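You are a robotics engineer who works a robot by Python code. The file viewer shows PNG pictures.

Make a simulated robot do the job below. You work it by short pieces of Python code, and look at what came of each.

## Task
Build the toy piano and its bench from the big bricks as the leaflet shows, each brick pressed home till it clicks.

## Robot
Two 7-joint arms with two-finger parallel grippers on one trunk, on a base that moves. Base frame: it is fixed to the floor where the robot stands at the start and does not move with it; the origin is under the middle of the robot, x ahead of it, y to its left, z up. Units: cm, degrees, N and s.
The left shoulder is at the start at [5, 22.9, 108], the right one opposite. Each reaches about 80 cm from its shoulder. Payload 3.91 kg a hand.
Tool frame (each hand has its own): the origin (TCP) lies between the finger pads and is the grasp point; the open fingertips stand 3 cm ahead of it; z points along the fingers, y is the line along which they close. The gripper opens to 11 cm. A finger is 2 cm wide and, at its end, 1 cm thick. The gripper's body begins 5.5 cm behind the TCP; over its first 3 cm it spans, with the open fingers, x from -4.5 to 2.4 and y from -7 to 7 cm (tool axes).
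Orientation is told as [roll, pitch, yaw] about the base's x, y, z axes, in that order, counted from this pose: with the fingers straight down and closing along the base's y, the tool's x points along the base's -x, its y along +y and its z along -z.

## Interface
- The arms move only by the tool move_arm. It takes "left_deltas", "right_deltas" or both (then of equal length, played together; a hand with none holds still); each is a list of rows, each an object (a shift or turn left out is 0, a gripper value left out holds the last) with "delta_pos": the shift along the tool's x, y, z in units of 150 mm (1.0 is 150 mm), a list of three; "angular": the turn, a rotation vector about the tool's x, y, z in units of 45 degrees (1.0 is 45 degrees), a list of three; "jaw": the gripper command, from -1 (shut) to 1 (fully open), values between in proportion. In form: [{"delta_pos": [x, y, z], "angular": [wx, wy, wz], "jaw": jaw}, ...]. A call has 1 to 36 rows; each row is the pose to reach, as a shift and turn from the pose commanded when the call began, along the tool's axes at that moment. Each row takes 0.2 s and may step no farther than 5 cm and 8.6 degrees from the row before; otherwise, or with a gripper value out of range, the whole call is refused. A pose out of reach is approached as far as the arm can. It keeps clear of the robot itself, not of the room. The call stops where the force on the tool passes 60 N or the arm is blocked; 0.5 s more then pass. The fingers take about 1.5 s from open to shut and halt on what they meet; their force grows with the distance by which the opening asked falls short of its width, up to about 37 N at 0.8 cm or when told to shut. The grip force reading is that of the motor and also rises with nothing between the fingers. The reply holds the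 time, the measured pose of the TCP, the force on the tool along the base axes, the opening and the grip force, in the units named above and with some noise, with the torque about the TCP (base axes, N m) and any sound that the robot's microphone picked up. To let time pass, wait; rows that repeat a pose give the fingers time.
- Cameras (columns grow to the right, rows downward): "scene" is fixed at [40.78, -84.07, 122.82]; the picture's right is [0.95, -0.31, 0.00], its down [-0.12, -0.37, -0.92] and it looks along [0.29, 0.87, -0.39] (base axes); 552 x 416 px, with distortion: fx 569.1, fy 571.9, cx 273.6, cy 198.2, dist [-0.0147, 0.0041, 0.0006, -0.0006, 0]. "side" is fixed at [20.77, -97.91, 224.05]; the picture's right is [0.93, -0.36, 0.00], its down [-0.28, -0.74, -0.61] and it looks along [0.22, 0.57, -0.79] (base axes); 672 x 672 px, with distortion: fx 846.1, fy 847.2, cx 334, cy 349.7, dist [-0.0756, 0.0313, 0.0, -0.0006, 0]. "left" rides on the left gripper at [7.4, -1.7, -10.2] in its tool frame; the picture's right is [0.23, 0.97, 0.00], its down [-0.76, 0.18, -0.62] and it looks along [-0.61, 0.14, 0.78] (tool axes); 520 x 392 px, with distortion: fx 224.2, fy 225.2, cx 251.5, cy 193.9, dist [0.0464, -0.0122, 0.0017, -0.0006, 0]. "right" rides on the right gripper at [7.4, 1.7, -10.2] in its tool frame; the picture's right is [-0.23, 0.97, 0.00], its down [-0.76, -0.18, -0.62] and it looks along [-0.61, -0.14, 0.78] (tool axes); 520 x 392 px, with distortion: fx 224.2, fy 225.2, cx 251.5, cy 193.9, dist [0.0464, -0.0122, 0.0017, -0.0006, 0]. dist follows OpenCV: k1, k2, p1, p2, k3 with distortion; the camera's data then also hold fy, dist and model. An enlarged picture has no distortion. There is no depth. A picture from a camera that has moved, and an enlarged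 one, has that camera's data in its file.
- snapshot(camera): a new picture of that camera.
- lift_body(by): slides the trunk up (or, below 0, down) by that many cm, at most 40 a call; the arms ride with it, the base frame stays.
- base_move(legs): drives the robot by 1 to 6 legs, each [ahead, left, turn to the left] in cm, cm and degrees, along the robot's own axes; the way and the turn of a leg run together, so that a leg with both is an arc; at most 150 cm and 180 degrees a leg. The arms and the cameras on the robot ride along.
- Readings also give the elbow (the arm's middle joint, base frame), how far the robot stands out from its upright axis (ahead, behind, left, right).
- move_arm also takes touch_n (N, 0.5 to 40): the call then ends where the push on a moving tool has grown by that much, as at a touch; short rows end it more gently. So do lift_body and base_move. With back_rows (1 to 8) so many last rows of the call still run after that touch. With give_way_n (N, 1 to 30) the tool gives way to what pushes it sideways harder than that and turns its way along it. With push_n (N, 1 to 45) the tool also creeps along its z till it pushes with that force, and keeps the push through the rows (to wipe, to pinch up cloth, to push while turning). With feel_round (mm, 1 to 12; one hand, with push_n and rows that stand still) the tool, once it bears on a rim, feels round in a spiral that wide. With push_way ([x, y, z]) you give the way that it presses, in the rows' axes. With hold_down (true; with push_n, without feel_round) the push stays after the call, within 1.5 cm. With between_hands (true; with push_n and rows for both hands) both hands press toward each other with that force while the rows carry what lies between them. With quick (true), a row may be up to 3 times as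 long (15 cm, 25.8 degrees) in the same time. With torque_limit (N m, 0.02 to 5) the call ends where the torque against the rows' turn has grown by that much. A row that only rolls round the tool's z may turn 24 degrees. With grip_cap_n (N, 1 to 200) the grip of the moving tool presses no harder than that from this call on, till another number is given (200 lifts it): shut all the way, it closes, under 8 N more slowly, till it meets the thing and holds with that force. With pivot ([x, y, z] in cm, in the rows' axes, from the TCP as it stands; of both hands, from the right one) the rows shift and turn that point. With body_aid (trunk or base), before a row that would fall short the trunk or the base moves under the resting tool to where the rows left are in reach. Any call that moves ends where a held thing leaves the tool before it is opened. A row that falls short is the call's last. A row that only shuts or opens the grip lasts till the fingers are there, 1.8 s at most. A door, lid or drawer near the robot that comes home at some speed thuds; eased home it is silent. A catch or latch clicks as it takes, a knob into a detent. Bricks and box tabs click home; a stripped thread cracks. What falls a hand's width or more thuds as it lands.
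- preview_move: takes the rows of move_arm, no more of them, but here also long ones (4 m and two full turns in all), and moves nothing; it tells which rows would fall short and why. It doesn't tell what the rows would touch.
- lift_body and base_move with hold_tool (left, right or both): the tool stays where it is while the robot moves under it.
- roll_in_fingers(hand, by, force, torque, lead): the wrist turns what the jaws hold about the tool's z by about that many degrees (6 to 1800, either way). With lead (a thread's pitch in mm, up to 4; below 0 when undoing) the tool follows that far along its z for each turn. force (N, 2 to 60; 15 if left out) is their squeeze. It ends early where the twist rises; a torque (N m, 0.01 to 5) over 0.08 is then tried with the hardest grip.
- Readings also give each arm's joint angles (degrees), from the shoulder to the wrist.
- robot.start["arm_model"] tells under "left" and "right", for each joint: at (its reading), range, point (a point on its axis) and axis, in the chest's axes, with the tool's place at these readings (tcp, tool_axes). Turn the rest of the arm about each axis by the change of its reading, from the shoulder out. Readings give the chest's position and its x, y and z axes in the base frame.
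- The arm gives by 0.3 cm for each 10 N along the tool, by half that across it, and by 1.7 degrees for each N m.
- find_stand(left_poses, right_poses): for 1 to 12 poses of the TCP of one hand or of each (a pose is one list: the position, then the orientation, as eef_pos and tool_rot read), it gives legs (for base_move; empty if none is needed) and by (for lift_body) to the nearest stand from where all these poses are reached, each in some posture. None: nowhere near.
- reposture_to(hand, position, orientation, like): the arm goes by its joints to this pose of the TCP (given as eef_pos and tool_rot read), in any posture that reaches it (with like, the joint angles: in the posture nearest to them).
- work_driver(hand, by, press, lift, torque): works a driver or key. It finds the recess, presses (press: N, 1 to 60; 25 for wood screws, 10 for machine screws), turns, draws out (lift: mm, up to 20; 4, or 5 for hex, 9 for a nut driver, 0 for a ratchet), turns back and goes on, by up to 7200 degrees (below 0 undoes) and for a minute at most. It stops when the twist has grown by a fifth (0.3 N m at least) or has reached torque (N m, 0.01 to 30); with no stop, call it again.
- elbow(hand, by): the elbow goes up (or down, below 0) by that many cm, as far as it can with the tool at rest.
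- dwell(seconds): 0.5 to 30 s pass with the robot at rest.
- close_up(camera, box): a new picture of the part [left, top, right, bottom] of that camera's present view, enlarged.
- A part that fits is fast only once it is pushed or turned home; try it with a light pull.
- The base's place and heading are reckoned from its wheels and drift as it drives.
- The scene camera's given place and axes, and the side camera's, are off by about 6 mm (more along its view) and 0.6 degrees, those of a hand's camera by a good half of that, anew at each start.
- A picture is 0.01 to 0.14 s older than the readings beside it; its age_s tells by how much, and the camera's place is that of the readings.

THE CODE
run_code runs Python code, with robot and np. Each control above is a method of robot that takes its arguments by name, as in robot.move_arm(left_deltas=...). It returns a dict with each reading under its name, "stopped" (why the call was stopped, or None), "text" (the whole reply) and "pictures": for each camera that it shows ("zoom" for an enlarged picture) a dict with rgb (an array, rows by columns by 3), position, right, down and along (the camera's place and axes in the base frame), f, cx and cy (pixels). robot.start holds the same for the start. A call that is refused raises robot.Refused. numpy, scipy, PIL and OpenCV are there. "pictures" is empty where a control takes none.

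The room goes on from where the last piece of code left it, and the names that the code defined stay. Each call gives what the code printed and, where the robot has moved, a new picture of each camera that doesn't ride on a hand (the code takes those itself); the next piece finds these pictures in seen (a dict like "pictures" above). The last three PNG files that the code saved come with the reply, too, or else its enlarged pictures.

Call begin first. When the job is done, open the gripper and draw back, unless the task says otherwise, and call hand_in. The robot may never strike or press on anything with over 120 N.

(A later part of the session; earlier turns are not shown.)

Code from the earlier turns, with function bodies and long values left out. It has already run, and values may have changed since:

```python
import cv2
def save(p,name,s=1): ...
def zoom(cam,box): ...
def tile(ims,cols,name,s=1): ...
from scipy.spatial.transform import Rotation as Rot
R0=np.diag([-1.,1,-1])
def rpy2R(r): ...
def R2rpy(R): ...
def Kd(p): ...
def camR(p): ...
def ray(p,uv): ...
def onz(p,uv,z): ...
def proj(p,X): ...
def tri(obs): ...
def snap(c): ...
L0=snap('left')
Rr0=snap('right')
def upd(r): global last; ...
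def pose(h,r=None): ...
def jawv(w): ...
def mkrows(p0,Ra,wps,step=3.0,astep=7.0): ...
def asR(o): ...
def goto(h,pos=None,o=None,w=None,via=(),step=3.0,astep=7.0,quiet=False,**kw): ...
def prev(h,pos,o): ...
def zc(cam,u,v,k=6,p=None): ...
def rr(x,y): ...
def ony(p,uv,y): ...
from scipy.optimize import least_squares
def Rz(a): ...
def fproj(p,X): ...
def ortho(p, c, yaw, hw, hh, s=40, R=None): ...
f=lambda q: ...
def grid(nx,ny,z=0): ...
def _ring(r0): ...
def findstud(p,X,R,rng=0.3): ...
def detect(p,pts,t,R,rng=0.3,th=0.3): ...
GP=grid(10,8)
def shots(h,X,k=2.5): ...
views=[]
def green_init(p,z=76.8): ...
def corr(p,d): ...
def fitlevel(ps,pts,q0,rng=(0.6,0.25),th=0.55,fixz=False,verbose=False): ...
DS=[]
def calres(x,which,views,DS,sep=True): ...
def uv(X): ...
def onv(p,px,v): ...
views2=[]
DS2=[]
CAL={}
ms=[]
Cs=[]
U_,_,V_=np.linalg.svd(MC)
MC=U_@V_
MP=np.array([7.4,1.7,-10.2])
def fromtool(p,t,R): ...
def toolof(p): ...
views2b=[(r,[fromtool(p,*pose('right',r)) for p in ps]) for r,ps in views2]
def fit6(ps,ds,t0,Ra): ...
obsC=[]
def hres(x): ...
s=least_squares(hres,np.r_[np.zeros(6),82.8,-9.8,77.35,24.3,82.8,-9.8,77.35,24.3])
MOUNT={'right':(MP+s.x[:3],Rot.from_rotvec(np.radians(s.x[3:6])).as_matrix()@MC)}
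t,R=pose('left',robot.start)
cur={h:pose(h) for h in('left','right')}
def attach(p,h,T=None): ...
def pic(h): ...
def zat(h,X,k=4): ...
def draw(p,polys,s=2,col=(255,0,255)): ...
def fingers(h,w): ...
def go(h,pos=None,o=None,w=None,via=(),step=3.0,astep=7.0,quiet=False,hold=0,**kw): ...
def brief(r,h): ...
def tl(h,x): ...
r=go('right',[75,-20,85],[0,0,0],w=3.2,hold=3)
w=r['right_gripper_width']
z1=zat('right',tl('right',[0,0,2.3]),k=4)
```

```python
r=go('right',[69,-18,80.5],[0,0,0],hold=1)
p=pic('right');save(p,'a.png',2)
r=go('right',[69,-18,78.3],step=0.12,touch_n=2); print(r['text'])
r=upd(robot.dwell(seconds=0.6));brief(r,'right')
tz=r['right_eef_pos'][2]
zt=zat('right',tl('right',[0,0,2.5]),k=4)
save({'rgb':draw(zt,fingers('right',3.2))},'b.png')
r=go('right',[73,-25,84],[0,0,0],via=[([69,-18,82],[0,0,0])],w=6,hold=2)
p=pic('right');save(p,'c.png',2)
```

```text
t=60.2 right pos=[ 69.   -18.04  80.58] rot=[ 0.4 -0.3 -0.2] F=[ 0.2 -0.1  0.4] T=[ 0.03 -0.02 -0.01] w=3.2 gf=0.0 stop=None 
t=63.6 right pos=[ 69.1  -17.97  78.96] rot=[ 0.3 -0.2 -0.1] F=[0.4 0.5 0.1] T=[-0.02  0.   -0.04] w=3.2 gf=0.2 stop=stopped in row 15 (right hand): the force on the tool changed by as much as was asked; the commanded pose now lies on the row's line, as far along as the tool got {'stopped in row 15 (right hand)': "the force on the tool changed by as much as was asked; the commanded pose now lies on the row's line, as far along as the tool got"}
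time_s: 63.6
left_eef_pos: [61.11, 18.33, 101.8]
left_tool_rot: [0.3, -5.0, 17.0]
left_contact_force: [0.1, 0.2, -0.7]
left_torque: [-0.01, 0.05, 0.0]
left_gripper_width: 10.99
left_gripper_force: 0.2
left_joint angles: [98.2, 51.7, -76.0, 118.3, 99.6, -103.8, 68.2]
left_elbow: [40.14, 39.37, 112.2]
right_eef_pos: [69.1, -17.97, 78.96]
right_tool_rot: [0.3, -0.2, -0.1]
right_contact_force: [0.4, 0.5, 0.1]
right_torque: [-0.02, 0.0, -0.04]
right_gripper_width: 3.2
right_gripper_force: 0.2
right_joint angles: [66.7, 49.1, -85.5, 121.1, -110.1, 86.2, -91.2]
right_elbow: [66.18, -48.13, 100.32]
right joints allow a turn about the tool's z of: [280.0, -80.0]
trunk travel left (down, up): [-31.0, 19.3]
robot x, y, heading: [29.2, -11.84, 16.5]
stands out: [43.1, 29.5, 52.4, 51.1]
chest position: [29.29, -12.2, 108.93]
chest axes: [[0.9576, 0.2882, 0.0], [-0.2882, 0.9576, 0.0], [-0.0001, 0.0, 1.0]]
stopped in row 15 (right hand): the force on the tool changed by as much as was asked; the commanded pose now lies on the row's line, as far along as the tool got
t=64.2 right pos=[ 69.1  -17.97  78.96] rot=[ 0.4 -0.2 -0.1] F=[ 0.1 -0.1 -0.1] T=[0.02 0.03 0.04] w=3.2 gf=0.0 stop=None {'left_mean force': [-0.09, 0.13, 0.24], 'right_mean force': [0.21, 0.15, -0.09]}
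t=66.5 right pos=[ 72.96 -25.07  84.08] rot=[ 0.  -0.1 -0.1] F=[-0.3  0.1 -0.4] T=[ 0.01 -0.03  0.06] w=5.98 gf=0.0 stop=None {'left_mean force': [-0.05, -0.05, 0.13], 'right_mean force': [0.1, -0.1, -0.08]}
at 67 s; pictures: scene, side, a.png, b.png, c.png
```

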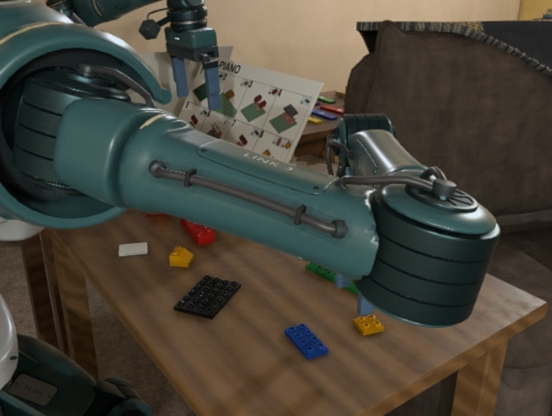

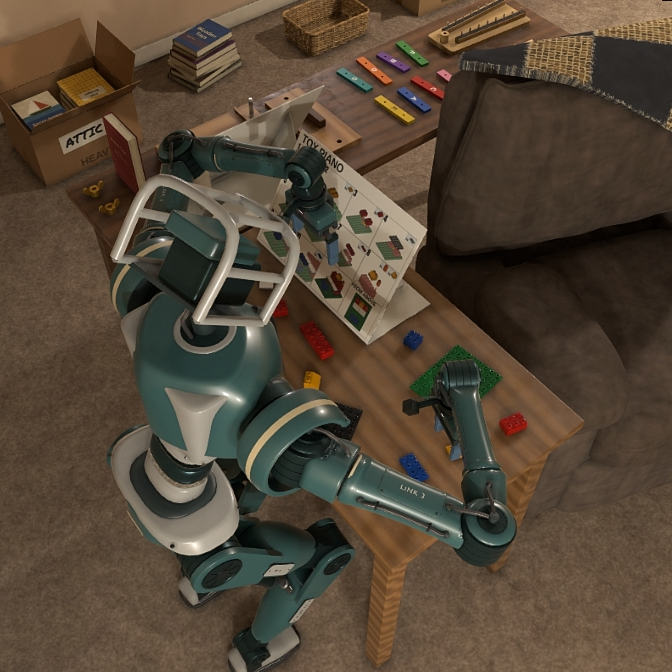

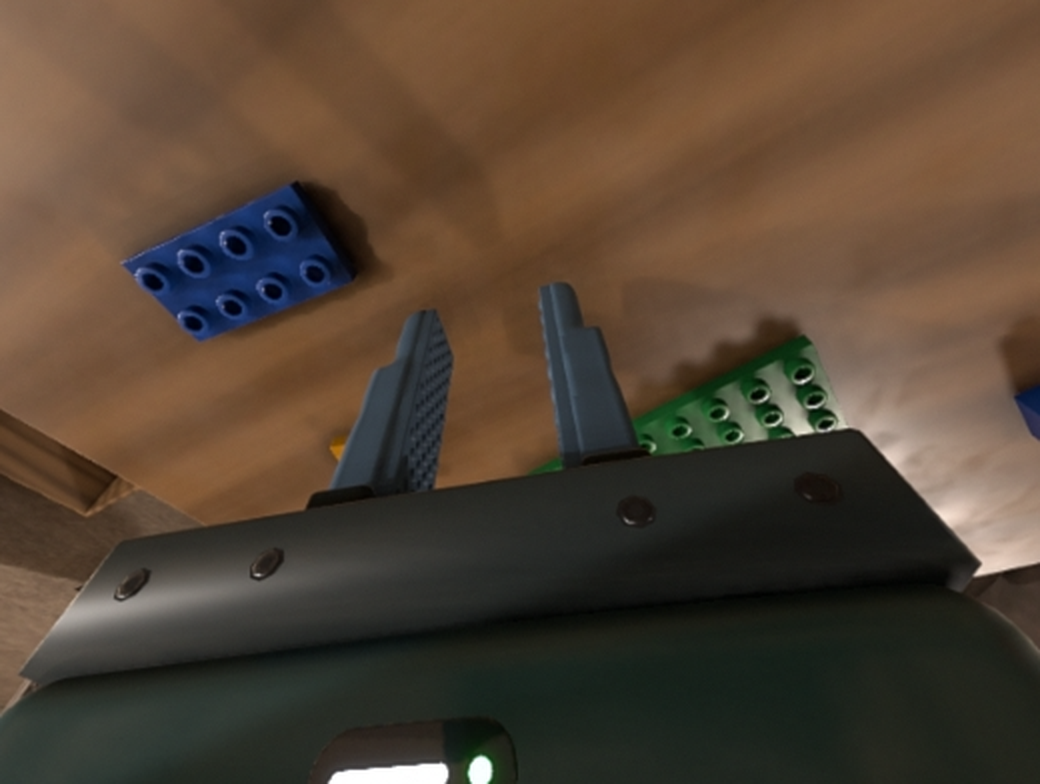

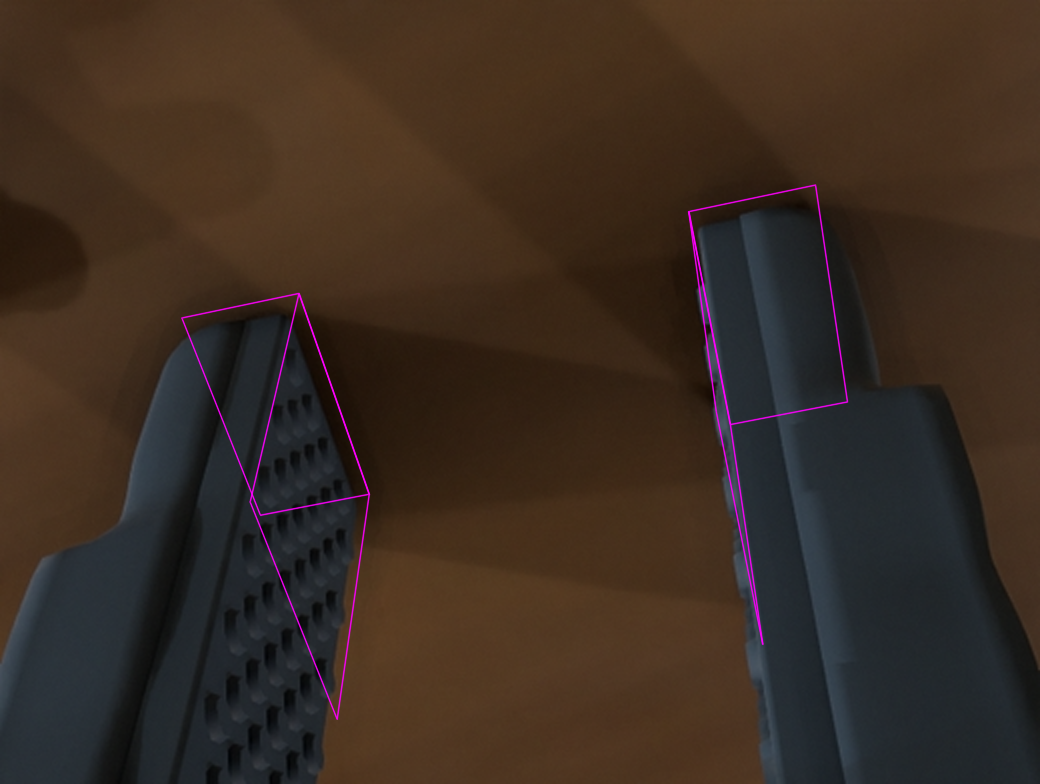

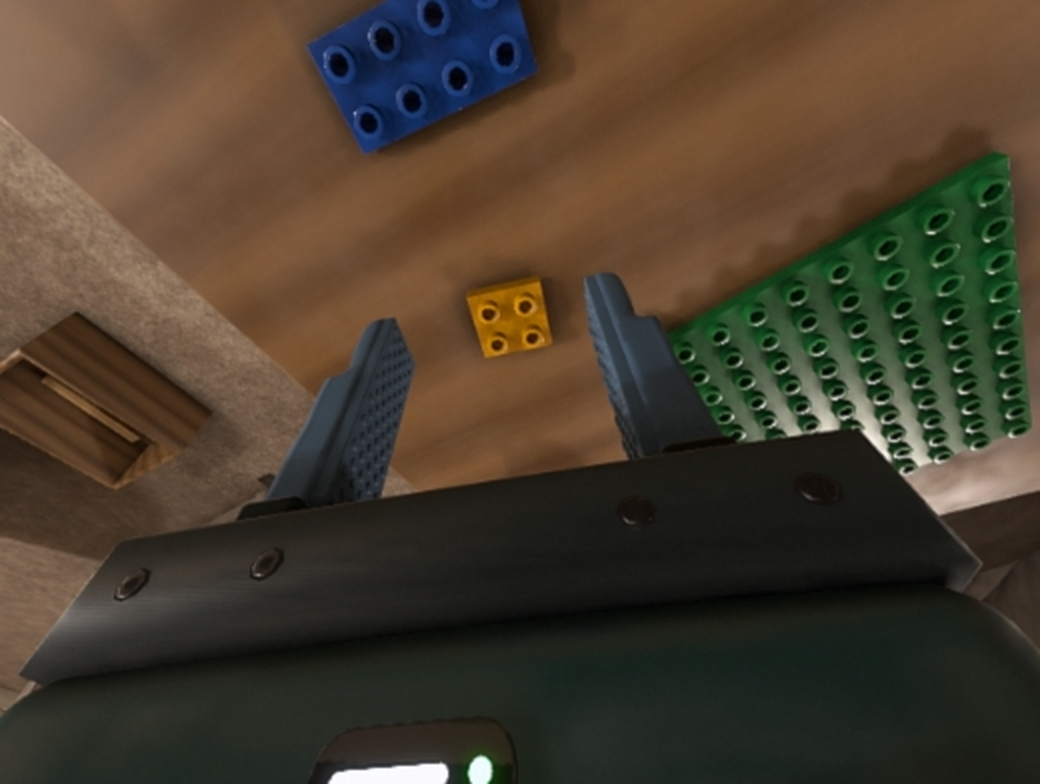

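```python
SH=0.45;PH=0.64;BH=1.92
def box(nx,ny,h,t,R,sh=SH,studs=True):
    a=nx*0.8-0.01;b=ny*0.8-0.01
    c=np.array([[a,b,0],[a,-b,0],[-a,-b,0],[-a,b,0]],float)
    P_=[c+[0,0,-sh],c+[0,0,-sh-h]]+[np.array([x+[0,0,-sh],x+[0,0,-sh-h]]) for x in c]
    if studs:
        th=np.linspace(0,2*np.pi,24,endpoint=False)
        for g in grid(nx,ny): P_.append(g+np.c_[0.47*np.cos(th),0.47*np.sin(th),0*th])
    return [x@R.T+t for x in P_]
def init2(p,ua,ub,z):
    a=onz(p,np.array(ua,float),z);b=onz(p,np.array(ub,float),z);return a,b,np.degrees(np.arctan2(*(b-a)[1::-1]))
c0=onz(p,np.array([511,324.])/2,77.25);print(c0,init2(p,[244.5,156],[249,172],77.25))
zy=zat('right',c0,k=6)
q,ds,e=fitlevel([zy],grid(2,2),np.r_[c0,0],rng=(0.5,0.25));print(q,len(ds[0]),e)
t,R,e=fit6([zy],ds,q[:3],Rz(q[3]));print(t,Rot.from_matrix(R).as_euler('xyz',degrees=True),e)
save({'rgb':draw(zy,box(2,2,PH,q[:3],Rz(q[3])),3)},'a.png')
qY=q
```

```text
[ 75.4  -24.88  77.25] (array([ 74.63, -25.67,  77.25]), array([ 76.27, -25.66,  77.25]), np.float64(0.26001638871401717))
[ 75.59 -24.94  77.14   0.4 ] 4 0.00063467828550559
[ 75.59 -24.94  77.14] [ 0.12 -0.06  0.43] 0.00035286085364045106
at 67 s; pictures: a.png
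```

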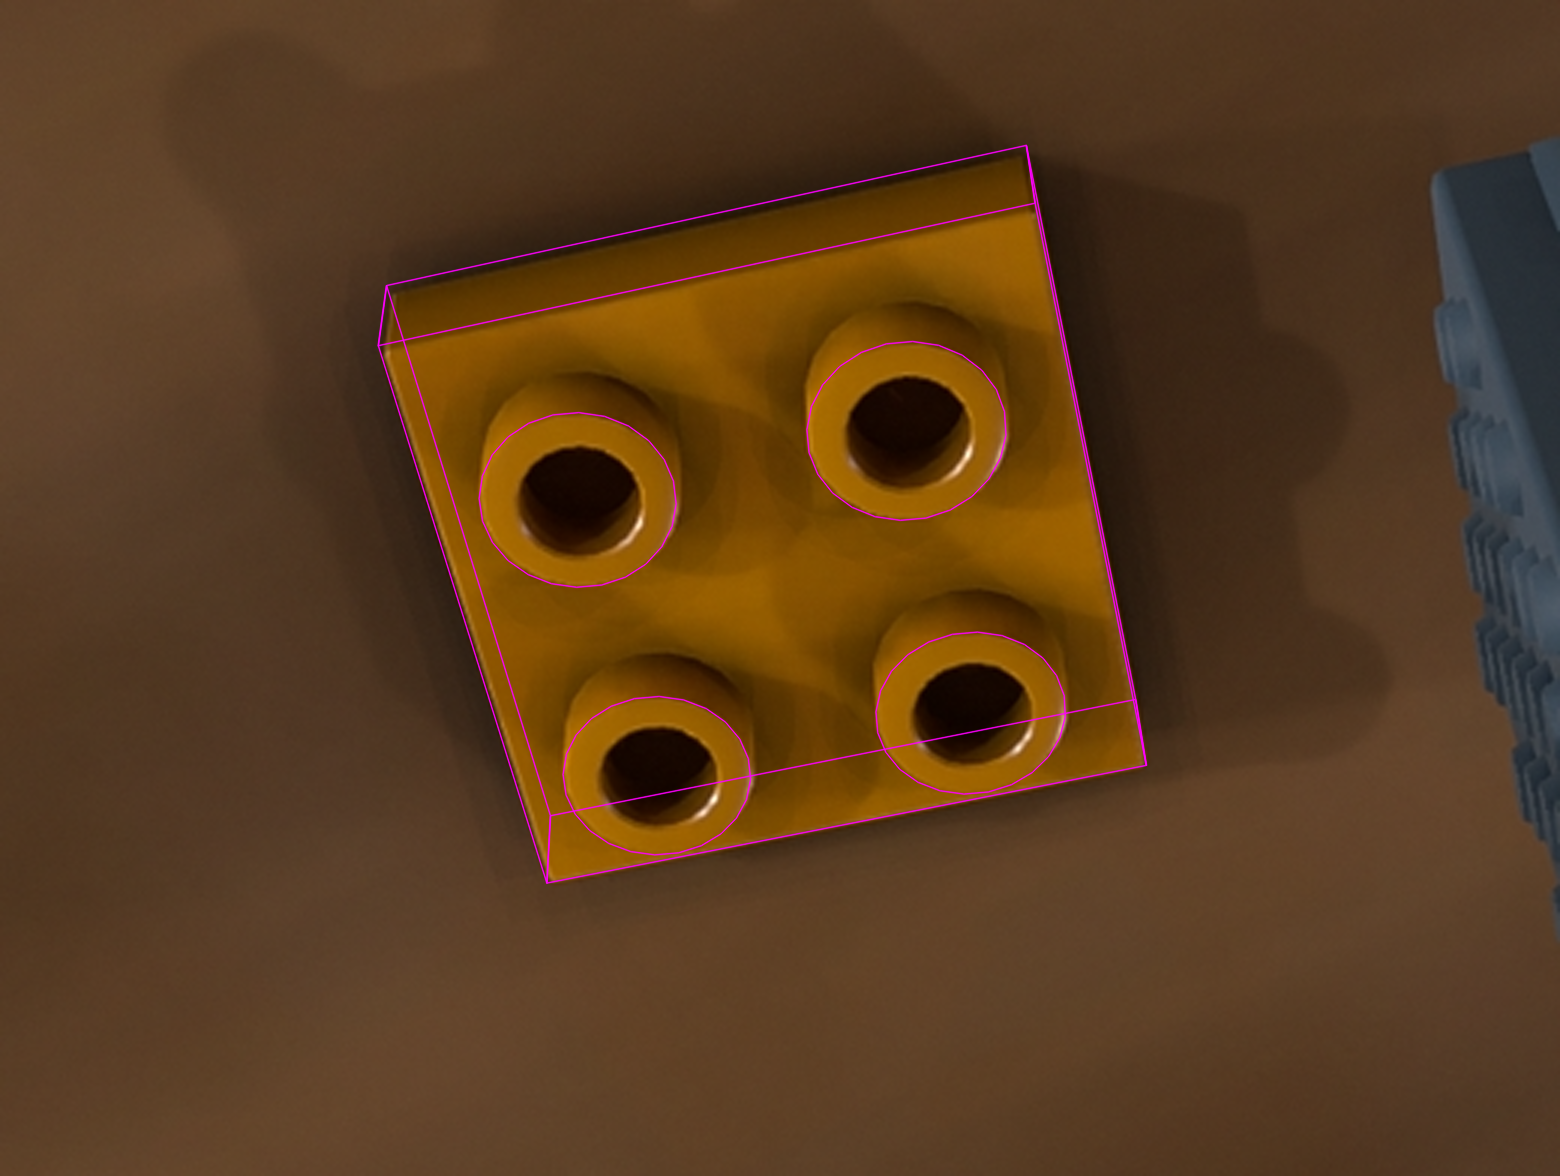

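```python
def eul(R): return Rot.from_matrix(R).as_euler('xyz',degrees=True)
def meas(ps,pts,t0,Ra,rng=(0.5,0.2),th=0.7,level=False):
    t,R=np.array(t0,float),Ra
    for i,rg in enumerate(rng):
        ds=[detect(p,pts,t,R,rg,th) for p in ps]
        n=sum(len(d) for d in ds)
        if n<2: return None
        lv=level or n<4 or i==0
        def f(x):
            Rr=(Rot.from_rotvec(x[3:]).as_matrix()@R);o=[]
            for p,d in zip(ps,ds):
                if d:
                    X=np.array([a[0] for a in d])@Rr.T+x[:3]
                    o.append(((fproj(p,X)-np.array([a[1] for a in d]))*np.linalg.norm(X-p['position'],axis=1)[:,None]/p['f']).ravel())
            o.append(x[3:5]*(100 if lv else 0.02)); o.append([(x[2]-t[2])*0.005])
            return np.concatenate(o)
        s=least_squares(f,np.r_[t,0,0,0],loss='cauchy',f_scale=0.03)
        s=least_squares(f,s.x,loss='cauchy',f_scale=0.008)
        t,R=s.x[:3],Rot.from_rotvec(s.x[3:]).as_matrix()@R
    res=s.fun[:-3].reshape(-1,2);en=np.linalg.norm(res,axis=1)
    return dict(t=t,R=R,n=n,good=int((en<0.025).sum()),e=float(np.median(en)))
def show(m,name=''): print(name,'t',m['t'].round(3).tolist(),'rpy',eul(m['R']),'n',m['good'],'/',m['n'],'e %.4f'%m['e'])
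def intool(h,m):
    t,R=cur[h]; return R.T@(m['t']-t),R.T@m['R']
def showtool(h,m,name=''):
    a,B=intool(h,m); print(name,'in tool',a.round(3).tolist(),'rot',eul(R0@B))
def down(h,dz,touch=2,step=0.1,**kw):
    r=go(h,cur[h][0]-[0,0,dz],step=step,touch_n=touch,quiet=True,**kw); return r
def brief(r,h):
    s=f"t={r['time_s']} {h} pos={np.array(r[h+'_eef_pos'])} rot={np.array(r[h+'_tool_rot'])} F={np.array(r.get(h+'_mean force',r[h+'_contact_force']))} T={np.array(r[h+'_torque'])} w={r[h+'_gripper_width']} gf={r[h+'_gripper_force']} stop={(r['stopped'] or '')[:110]}"
    ex={k:v for k,v in r.items() if k not in robot.start and 'joints allow' not in k and 'mean force' not in k and not k.startswith('stopped in')}
    print(s,ex if ex else '')
    for ln in r['text'].split('\n'):
        if ':' not in ln: print('  >>',ln)
r=go('right',[qY[0],qY[1],80.0],[0,0,qY[3]],w=4.6,via=[([qY[0],qY[1],82],[0,0,qY[3]])],hold=1)
m=meas([zat('right',qY[:3],5)],grid(2,2),qY[:3],Rz(qY[3]));show(m);showtool('right',m)
r=down('right',1.5,2,0.08)
r=upd(robot.dwell(seconds=0.6));brief(r,'right')
zy=zat('right',qY[:3],5)
m=meas([zy],grid(2,2),qY[:3],Rz(qY[3]));show(m);showtool('right',m)
save({'rgb':draw(zy,box(2,2,PH,m['t'],m['R']),2)},'a.png')
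```

```text
t=67.7 right pos=[ 75.55 -25.06  79.96] rot=[-0.1 -0.1  0.4] F=[0.3 0.7 0.3] T=[-0.02  0.01 -0.02] w=4.58 gf=0.1 stop= 
 t [75.663, -24.913, 77.234] rpy [ 1.11 -1.28  1.04] n 4 / 4 e 0.0035
 in tool [-0.077, 0.023, 2.766] rot [ 1.11 -1.28  0.64]
t=71.5 right pos=[ 75.51 -25.02  79.01] rot=[-0.1  0.   0.4] F=[-0.6  1.   0.1] T=[0.02 0.01 0.01] w=4.58 gf=0.2 stop=stopped in row 16 (right hand): the force on the tool changed by as much as was asked; the commanded pose now  
t=72.1 right pos=[ 75.54 -25.02  79.01] rot=[-0.2 -0.1  0.4] F=[-0.31  0.22  0.29] T=[0.02 0.01 0.04] w=4.58 gf=0.0 stop= 
 t [75.465, -25.029, 77.225] rpy [ 1.03 -1.12  1.12] n 4 / 4 e 0.0042
 in tool [0.045, -0.006, 1.785] rot [ 1.13 -1.12  0.72]
at 72 s; pictures: scene, side, a.png
```

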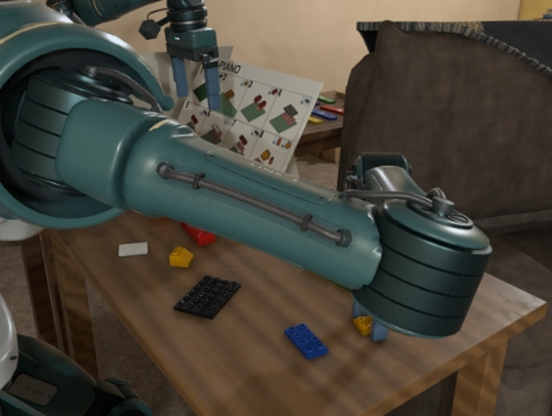

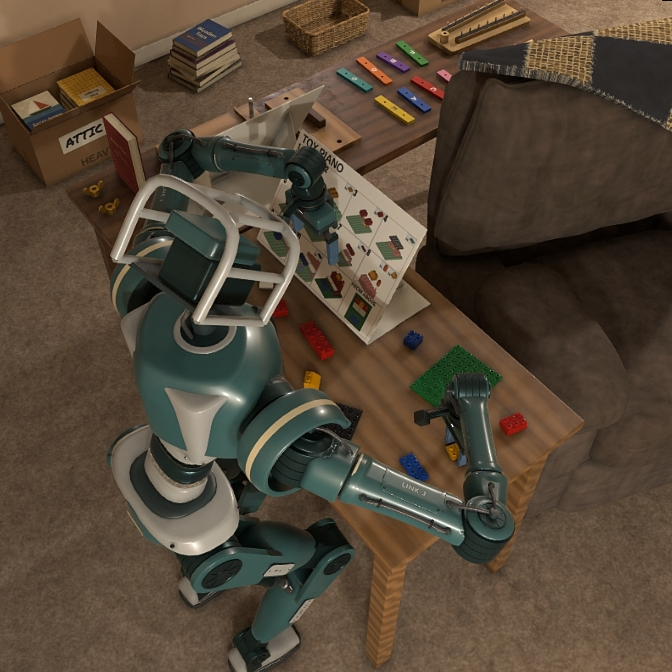

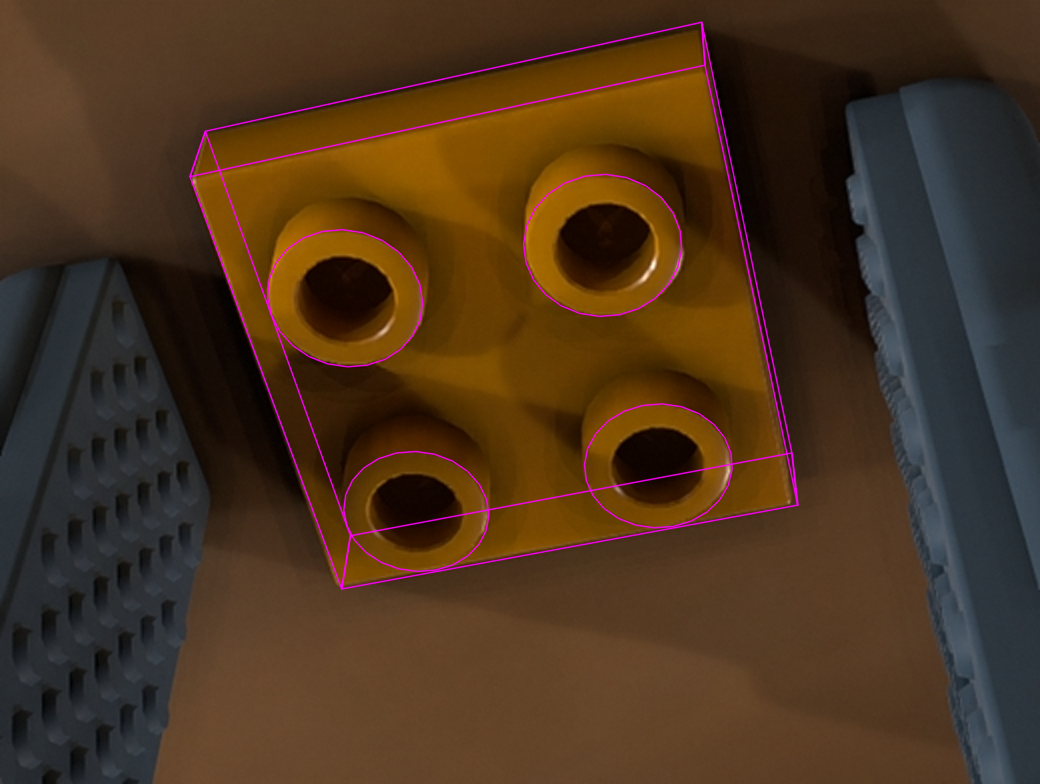

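```python
TIP=2.87
def circ_pts(c,r,n=28,sign=0):
    th=np.linspace(0,2*np.pi,n,endpoint=False)
    N=np.c_[np.cos(th),np.sin(th),0*th];T=np.c_[-np.sin(th),np.cos(th),0*th]
    return np.c_[np.array(c)+r*N,T,N,np.full(n,sign)]
def line_pts(a,b,N,d=0.1,sign=0,m=0.12):
    a=np.array(a,float);b=np.array(b,float);L=np.linalg.norm(b-a);T=(b-a)/L
    s=np.arange(m,L-m+1e-6,d);return np.c_[a+s[:,None]*T,np.tile(T,(len(s),1)),np.tile(N,(len(s),1)),np.full(len(s),sign)]
def studs_model(pts): return np.concatenate([circ_pts(g,0.30,sign=1) for g in pts]+[circ_pts(g,0.468,sign=0) for g in pts])
def rect_model(nx,ny,z,sides='+x -x +y -y',ins=0.02,sign=0,c=(0,0)):
    a=nx*0.8-ins;b=ny*0.8-ins;o=[];S=sides.split()
    if '+x' in S:o.append(line_pts([a,-b,z],[a,b,z],[1,0,0],sign=sign))
    if '-x' in S:o.append(line_pts([-a,-b,z],[-a,b,z],[-1,0,0],sign=sign))
    if '+y' in S:o.append(line_pts([-a,b,z],[a,b,z],[0,1,0],sign=sign))
    if '-y' in S:o.append(line_pts([-a,-b,z],[a,-b,z],[0,-1,0],sign=sign))
    o=np.concatenate(o);o[:,:2]+=c;return o
def edge_search(p,M,t,R,rng,th=0.03):
    if 'lg' not in p: p['lg']=cv2.GaussianBlur(np.log(np.asarray(p['rgb']).astype(np.float32)+20),(0,0),0.8)
    X=M[:,:3]@R.T+t;u=fproj(p,X)
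    tu=fproj(p,X+0.01*M[:,3:6]@R.T)-u;tu/=np.linalg.norm(tu,axis=1)[:,None]
    n=np.c_[-tu[:,1],tu[:,0]]
    n*=np.where((n*(fproj(p,X+0.01*M[:,6:9]@R.T)-u)).sum(1)<0,-1,1)[:,None]
    sc=p['f']/np.linalg.norm(X-p['position'],axis=1)
    K=int(max(3,np.ceil(rng*np.median(sc)*2)));k=np.arange(-K-2,K+3)*0.5
    pr=0
    for o in(-1.5,0,1.5):
        U=(u[:,None]+k[None,:,None]*n[:,None]+o*tu[:,None]).astype(np.float32)
        pr=pr+cv2.remap(p['lg'],U[...,0],U[...,1],cv2.INTER_CUBIC,borderMode=cv2.BORDER_REPLICATE)/3
    g=pr[:,4:]-pr[:,:-4];kk=k[2:-2]
    mag=np.linalg.norm(g,axis=2);sg=M[:,9:10]
    mag=np.where(sg==0,mag,mag*(np.sign(g.sum(2))==sg))
    i=mag.argmax(1);ar=np.arange(len(i));ii=np.clip(i,1,len(kk)-2)
    a,b,c=mag[ar,ii-1],mag[ar,ii],mag[ar,ii+1]
    d=kk[ii]+0.5*np.clip(0.5*(a-c)/(a-2*b+c-1e-9),-1,1)
    H,W=p['rgb'].shape[:2]
    ok=(i==ii)&(b>th)&(u[:,0]>3)&(u[:,1]>3)&(u[:,0]<W-4)&(u[:,1]<H-4)
    return M[ok,:3],(u+d[:,None]*n)[ok],n[ok],sc[ok],np.minimum(b[ok]/0.15,1)
def efit(ps,M,t0,Ra,rngs=(0.06,0.04),level=False,fixz=False,th=0.03):
    t,R=np.array(t0,float),Ra
    for rg in rngs:
        ob=[edge_search(p,M,t,R,rg,th) for p in ps]
        def f(x):
            Rr=Rot.from_rotvec(x[3:]).as_matrix()@R
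            o=[((fproj(p,a[0]@Rr.T+x[:3])-a[1])*a[2]).sum(1)/a[3]*a[4] for p,a in zip(ps,ob)]
            return np.concatenate(o)
        free=[0,1]+([] if fixz else [2])+([] if level else [3,4])+[5]
        x0=np.r_[t,0,0,0]
        def g(y):
            x=x0.copy();x[free]=y;return f(x)
        s=least_squares(g,x0[free],loss='cauchy',f_scale=max(0.008,rg/6))
        x=x0.copy();x[free]=s.x
        t,R=x[:3],Rot.from_rotvec(x[3:]).as_matrix()@R
    en=np.abs(s.fun)
    return dict(t=t,R=R,n=len(en),good=int((en<0.015).sum()),e=float(np.median(en)))
MY=studs_model(grid(2,2))
for M in (MY,np.r_[MY,rect_model(2,2,-SH)]):
    m2=efit([zy],M,m['t'],m['R']);show(m2);showtool('right',m2)
    m2=efit([zy],M,m['t'],Rz(0.5),level=True);show(m2);showtool('right',m2)
p=views2[0][1][1];p=attach(p,'right',pose('right',views2[0][0]))
mg=meas([p],GP,[82.9,-9.65,77.27],Rz(24.7));show(mg)
show(efit([p],studs_model(GP),mg['t'],mg['R']))
```

```text
t [75.499, -25.035, 77.176] rpy [ 0.19 -0.77  0.6 ] n 196 / 216 e 0.0064
 in tool [0.011, -0.011, 1.834] rot [ 0.29 -0.77  0.2 ]
 t [75.477, -25.028, 77.214] rpy [0.   0.   0.48] n 196 / 215 e 0.0071
 in tool [0.033, -0.005, 1.796] rot [ 0.1  -0.    0.08]
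 t [75.449, -25.018, 77.267] rpy [0.11 0.34 0.53] n 283 / 337 e 0.0079
 in tool [0.061, 0.005, 1.743] rot [0.21 0.34 0.13]
 t [75.46, -25.023, 77.249] rpy [0.   0.   0.52] n 279 / 337 e 0.0077
 in tool [0.05, 0.001, 1.761] rot [ 0.1  -0.    0.12]
 t [83.003, -9.62, 77.169] rpy [ 0.11  0.01 24.68] n 67 / 67 e 0.0017
 t [83.004, -9.609, 77.18] rpy [ 0.07  0.09 24.68] n 2323 / 3726 e 0.0118
at 72 s; pictures: none, as the robot has not moved
```

```python
def grip(h,w,cap=None,n=1,quiet=False):
    kw={} if cap is None else {'grip_cap_n':cap}
    rows=[{'jaw':jawv(w)} for _ in range(n)]
    r=upd(robot.move_arm(**{h+'_deltas':rows},**kw))
    if not quiet: brief(r,h)
    return r
r=go('right',cur['right'][0]+[-0.03,0,0.22],hold=1)
r=grip('right',0,cap=25,n=3)
zy=zat('right',tl('right',[0,0,2]),5)
m=meas([zy],grid(2,2),m['t'],Rz(0.5),level=True);showtool('right',m)
r=go('right',cur['right'][0]+[0,0,4],step=1,hold=1)
zy=zat('right',tl('right',[0,0,2]),5)
m=meas([zy],grid(2,2),tl('right',[0,0,2]),Rz(0.5),level=True);showtool('right',m)
m=efit([zy],np.r_[MY,rect_model(2,2,-SH,'+x -x')],m['t'],m['R']);show(m);showtool('right',m)
save({'rgb':draw(zy,box(2,2,PH,m['t'],m['R']),2)},'a.png')
```

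```text
t=72.6 right pos=[ 75.46 -25.    79.3 ] rot=[-0.1 -0.1  0.4] F=[-0.5  0.3  0. ] T=[ 0.02  0.02 -0.02] w=4.58 gf=0.1 stop= 
t=74.1 right pos=[ 75.48 -25.01  79.31] rot=[-0.1 -0.1  0.4] F=[-0.04  0.16 -0.12] T=[-0.01 -0.02 -0.02] w=3.12 gf=21.1 stop= 
 in tool [-0.027, -0.016, 2.021] rot [ 0.1  -0.    0.88]
t=75.3 right pos=[ 75.51 -24.98  83.26] rot=[-0.1 -0.1  0.4] F=[-0.2 -0.2  0.5] T=[ 0.03 -0.01  0.  ] w=3.12 gf=21.9 stop= 
 in tool [-0.026, -0.017, 2.022] rot [ 0.1  -0.    0.98]
 t [75.522, -25.042, 81.188] rpy [0.45 0.11 0.58] n 244 / 281 e 0.0064
 in tool [-0.042, -0.019, 2.042] rot [0.55 0.11 0.18]
at 75 s; pictures: scene, side, a.png
```

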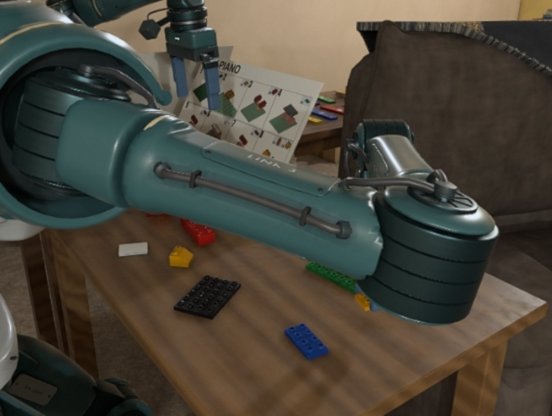

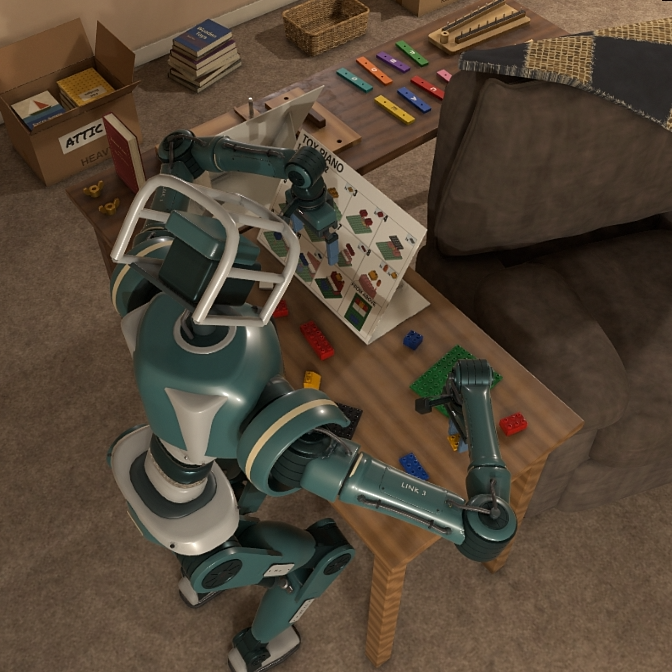

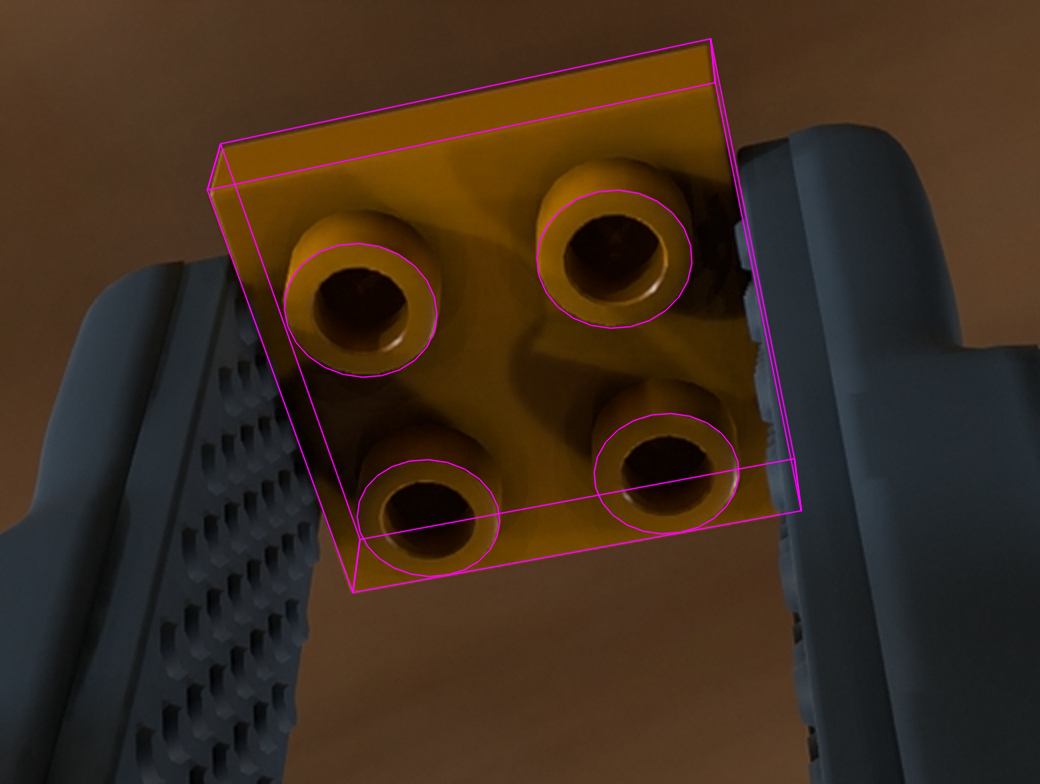

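```python
def cell(c,r,z=0): return np.array([(r-4.5)*1.6,-(c-3.5)*1.6,z])
top={(c,r):0.0 for c in range(8) for r in range(10)}   # stud-top height of every exposed stud
def spts(): return np.array([cell(c,r,z) for (c,r),z in top.items() if z is not None])
def mark(cols,rows,z):
    for c in cols:
        for r_ in rows: top[(c,r_)]=z
PL=dict(t=np.array([82.95,-9.64,77.25]),R=Rz(24.7))
def measplate(h='right',k=2.2,rng=(0.55,0.2),at=None,verbose=True):
    global PL,Zp
    X=tl(h,[1.2,0,3.0]) if at is None else at
    Zp=zat(h,X,k)
    m=meas([Zp],spts(),PL['t'],PL['R'],rng=rng,th=0.8)
    if verbose: show(m,'plate')
    assert m['good']>=8
    PL=m; return m
def toolfor(held,tp,Rp,hover):
    a,B=held
    Rw=PL['R']@Rp; tw=PL['t']+PL['R']@(tp+[0,0,hover])
    R=Rw@B.T; return tw-R@a,R
def err(h,held,tp,Rp):
    t,R=cur[h];a,B=held
    d=PL['R'].T@(t+R@a-PL['t'])-tp; e=eul(PL['R'].T@R@B@Rp.T)
    return d,e
def align(h,held,tp,Rp,hover,its=3,tol=0.02):
    for i in range(its):
        measplate(h,verbose=(i==0));d,e=err(h,held,tp,Rp);print('  err',d.round(3).tolist(),e)
        if np.abs(d[:2]).max()<tol and abs(d[2]-hover)<0.06 and np.abs(e).max()<0.25: return
        t,R=toolfor(held,tp,Rp,hover); go(h,t,R,step=0.5,hold=1,quiet=True)
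    measplate(h,verbose=False);d,e=err(h,held,tp,Rp);print('  err',d.round(3).tolist(),e)
def plateov(p,extra=[],s=2): return draw(p,box(10,8,PH,PL['t'],PL['R'],studs=False)+extra,s)
held=(np.array([-0.04,-0.02,2.03]),R0@Rz(0.1))
tp=cell(3.5,7.5,PH);Rp=np.eye(3)
t,R=toolfor(held,tp,Rp,4.0)
r=go('right',t,R,via=[(cur['right'][0]+[0,0,1],cur['right'][1])],hold=1)
measplate()
p=pic('right');save({'rgb':plateov(p,box(2,2,PH,PL['t']+PL['R']@tp,PL['R']))},'a.png')
t,R=toolfor(held,tp,Rp,1.2); r=go('right',t,R,step=1,hold=1)
align('right',held,tp,Rp,0.75)
save({'rgb':plateov(Zp,box(2,2,PH,PL['t']+PL['R']@tp,PL['R']))},'b.png')
```

```text
t=77.7 right pos=[87.05 -7.64 84.02] rot=[ 0.2 -0.1 24.5] F=[-0.3 -0.6 -1. ] T=[ 0.01 -0.01  0.01] w=3.12 gf=21.9 stop= 
plate t [83.135, -9.619, 77.184] rpy [-0.17  0.12 24.89] n 32 / 32 e 0.0017
t=78.6 right pos=[87.31 -7.76 80.95] rot=[-0.2  0.2 24.9] F=[-0.2 -0.5  0.6] T=[-0.02  0.02  0.01] w=3.12 gf=22.0 stop= 
plate t [83.078, -9.462, 77.262] rpy [ 0.1  -0.24 24.58] n 30 / 30 e 0.0040
  err [-0.002, -0.132, 1.092] [-0.28  0.36  0.31]
  err [0.127, 0.037, 0.73] [ 0.06  0.03 -0.22]
  err [-0.005, -0.024, 0.745] [ 0.12 -0.03  0.31]
  err [0.006, -0.035, 0.764] [ 0.13 -0.04 -0.23]
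at 80 s; pictures: scene, side, a.png, b.png
```

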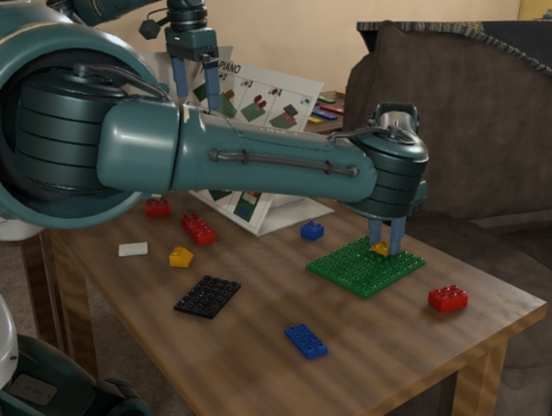

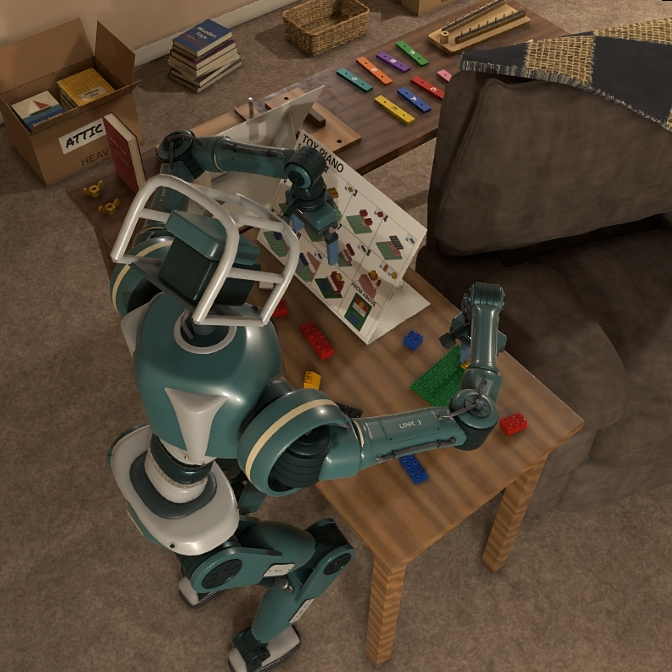

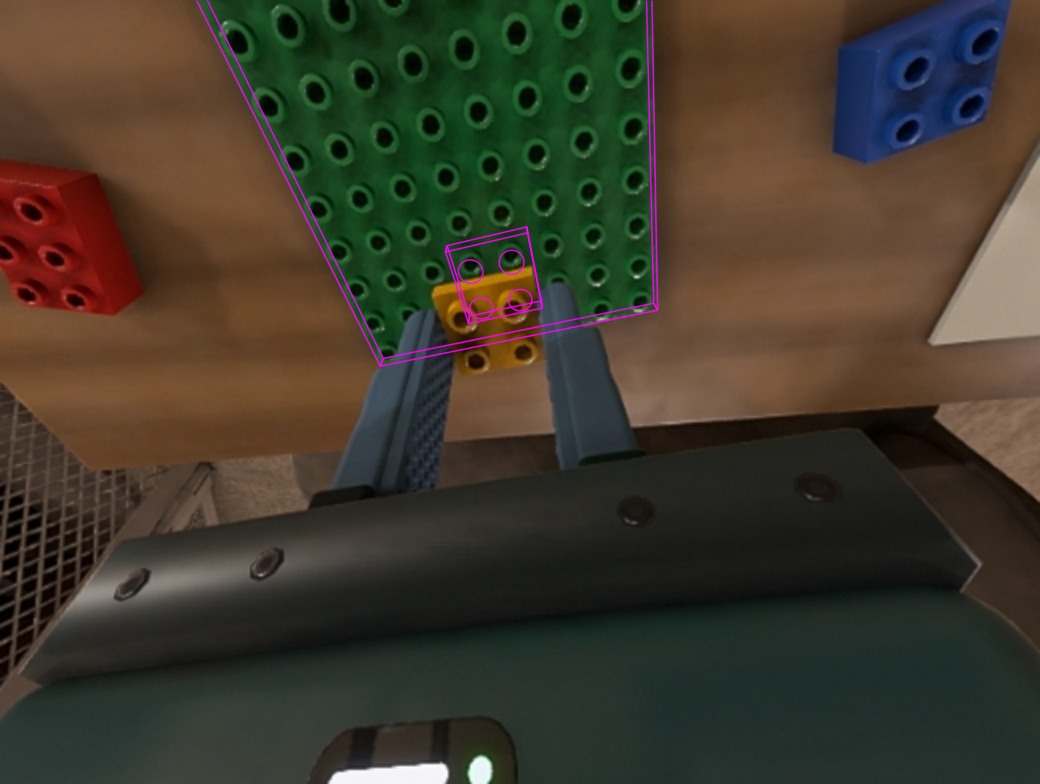

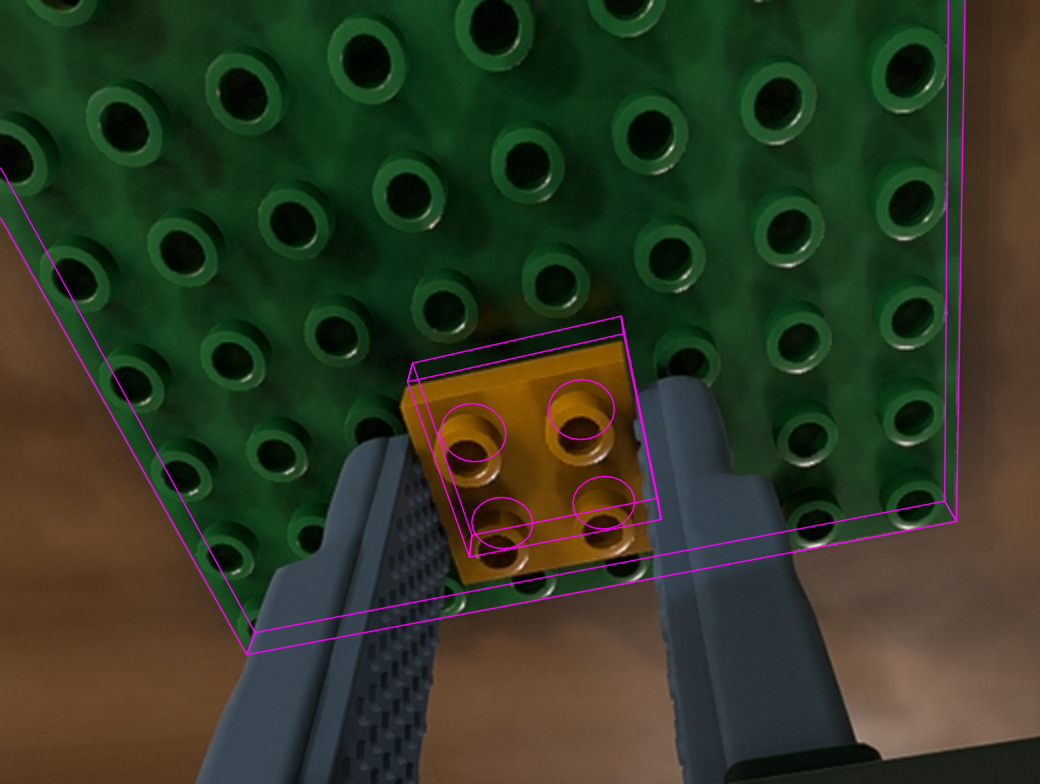

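```python
def status(h='right',held_=None,k=2.2):
    measplate(h,k=k,verbose=False);d,e=err(h,held_ or held,tp,Rp);print('  err',d.round(3).tolist(),e,'n',PL['good'])
    return d,e
r=go('right',cur['right'][0]+PL['R']@[0,0.02,-0.2],hold=1,quiet=True);status()
r=down('right',0.6,5,0.05);brief(r,'right');print(r['text'])
status()
zy=zat('right',tl('right',[0,0,2]),5)
m=efit([zy],np.r_[MY,rect_model(2,2,-SH,'+x -x')],tl('right',held[0]),cur['right'][1]@held[1],rngs=(0.12,0.06,0.04));showtool('right',m)
save({'rgb':draw(zy,box(2,2,PH,PL['t']+PL['R']@tp,PL['R']),2)},'a.png')
```

```text
err [-0.006, 0.108, 0.555] [ 0.14 -0.04 -0.23] n 30
t=83.3 right pos=[87.39 -7.45 80.32] rot=[ 0.2 -0.1 24.4] F=[0.  0.9 1.1] T=[0.03 0.   0.01] w=3.12 gf=21.5 stop=stopped in row 11 (right hand): the force on the tool changed by as much as was asked; the commanded pose now  
t=83.3 right pos=[87.39 -7.45 80.32] rot=[ 0.2 -0.1 24.4] F=[0.  0.9 1.1] T=[0.03 0.   0.01] w=3.12 gf=21.5 stop=stopped in row 11 (right hand): the force on the tool changed by as much as was asked; the commanded pose now  
time_s: 83.3
left_eef_pos: [61.11, 18.33, 101.81]
left_tool_rot: [0.3, -5.0, 17.0]
left_contact_force: [0.4, -0.4, 0.2]
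left_torque: [0.04, 0.0, 0.0]
left_gripper_width: 10.99
left_gripper_force: 0.2
left_joint angles: [98.2, 51.7, -76.0, 118.3, 99.6, -103.9, 68.2]
left_elbow: [40.14, 39.37, 112.2]
right_eef_pos: [87.39, -7.45, 80.32]
right_tool_rot: [0.2, -0.1, 24.4]
right_contact_force: [0.0, 0.9, 1.1]
right_torque: [0.03, 0.0, 0.01]
right_gripper_width: 3.12
right_gripper_force: 21.5
right_joint angles: [75.4, 20.1, -82.5, 64.5, -103.2, 86.1, -143.8]
right_elbow: [70.8, -32.62, 101.77]
right joints allow a turn about the tool's z of: [340.0, -30.0]
trunk travel left (down, up): [-31.0, 19.3]
robot x, y, heading: [29.2, -11.84, 16.5]
stands out: [61.6, 29.5, 52.4, 38.4]
chest position: [29.29, -12.2, 108.93]
chest axes: [[0.9576, 0.2882, 0.0001], [-0.2882, 0.9576, 0.0], [-0.0001, 0.0, 1.0]]
stopped in row 11 (right hand): the force on the tool changed by as much as was asked; the commanded pose now lies on the row's line, as far along as the tool got
  err [-0.008, 0.117, 0.399] [ 0.14  0.01 -0.19] n 30
 in tool [-0.063, -0.025, 2.072] rot [ 0.5  -0.84  0.18]
at 83 s; pictures: scene, side, a.png
```

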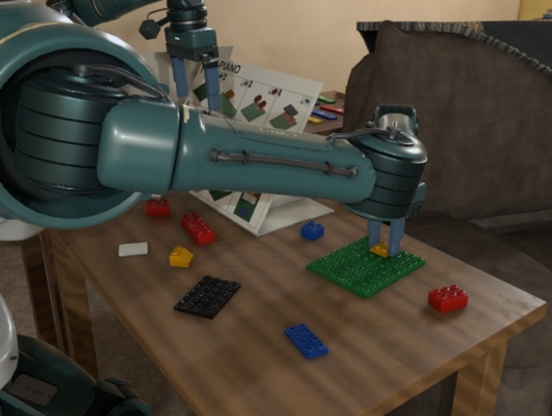

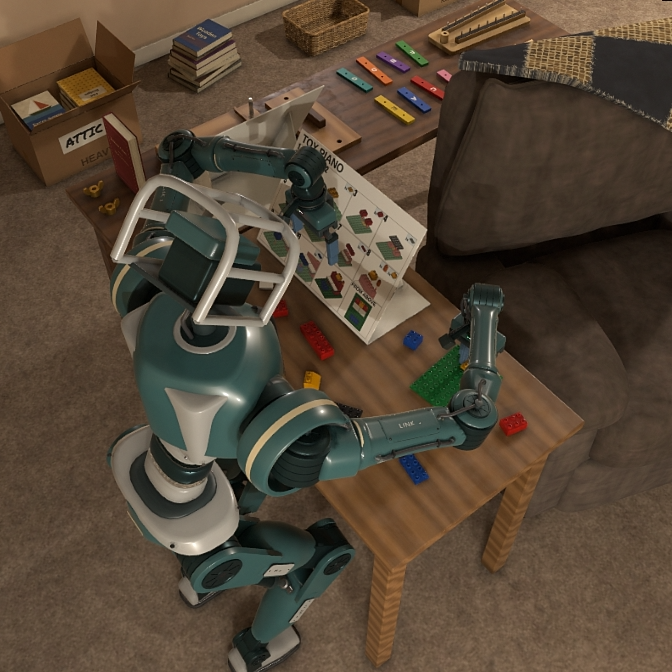

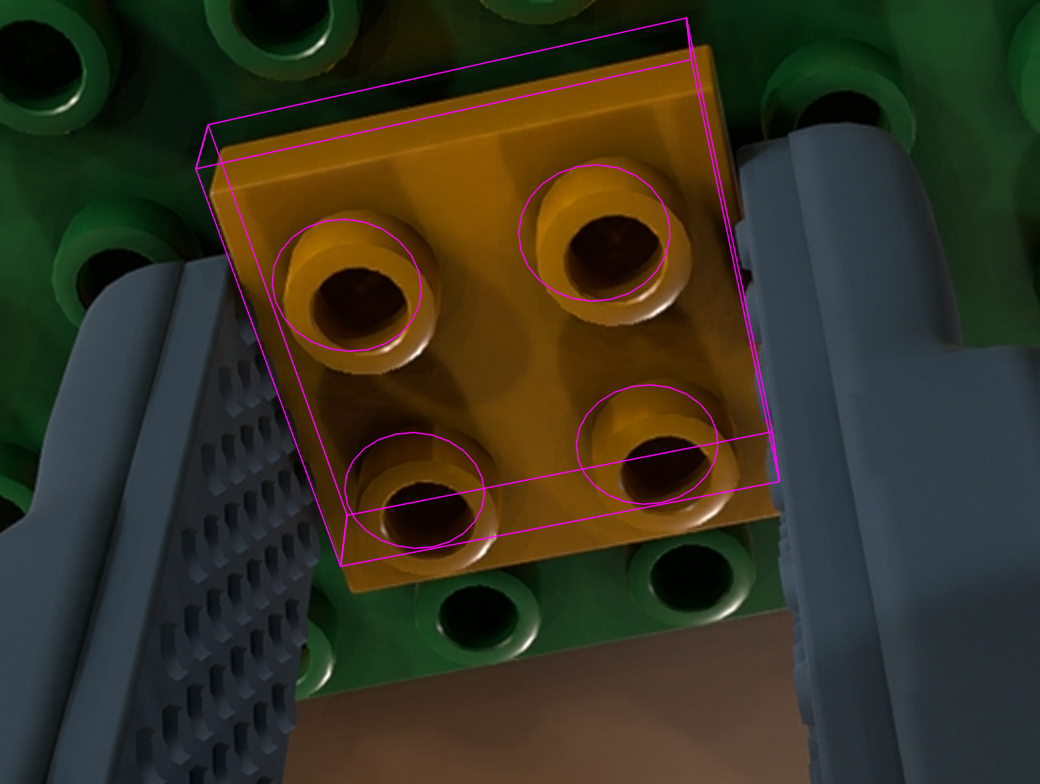

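```python
def nudge(h,d,hold=1):  # shift in plate axes
    return go(h,cur[h][0]+PL['R']@np.array(d,float),hold=hold,quiet=True,step=0.3)
def servo(h,z,its=6,tol=0.025,gain=0.7):
    d,e=status(h)
    for i in range(its):
        if np.abs(d[:2]).max()<tol and abs(d[2]-z)<0.05: return True
        nudge(h,[-gain*d[0],-gain*d[1],z-d[2]]); d,e=status(h)
    return np.abs(d[:2]).max()<tol
nudge('right',[0,0,0.25])
servo('right',0.55)
```

```text
err [-0.007, 0.11, 0.585] [ 0.12 -0.03 -0.21] n 30
  err [0.054, 0.02, 0.599] [ 0.12  0.02 -0.22] n 29
  err [0.07, 0.042, 0.617] [ 0.15 -0.05 -0.19] n 28
  err [-0.072, 0.05, 0.512] [ 0.15 -0.02 -0.21] n 30
  err [-0.064, 0.0, 0.479] [ 0.15  0.   -0.2 ] n 30
  err [0.079, -0.007, 0.586] [ 0.14 -0.02 -0.2 ] n 29
  err [0.018, -0.057, 0.504] [ 0.14 -0.04 -0.2 ] n 30
at 87 s; pictures: scene, side, 178_zoom.png, 180_zoom.png, 182_zoom.png
```

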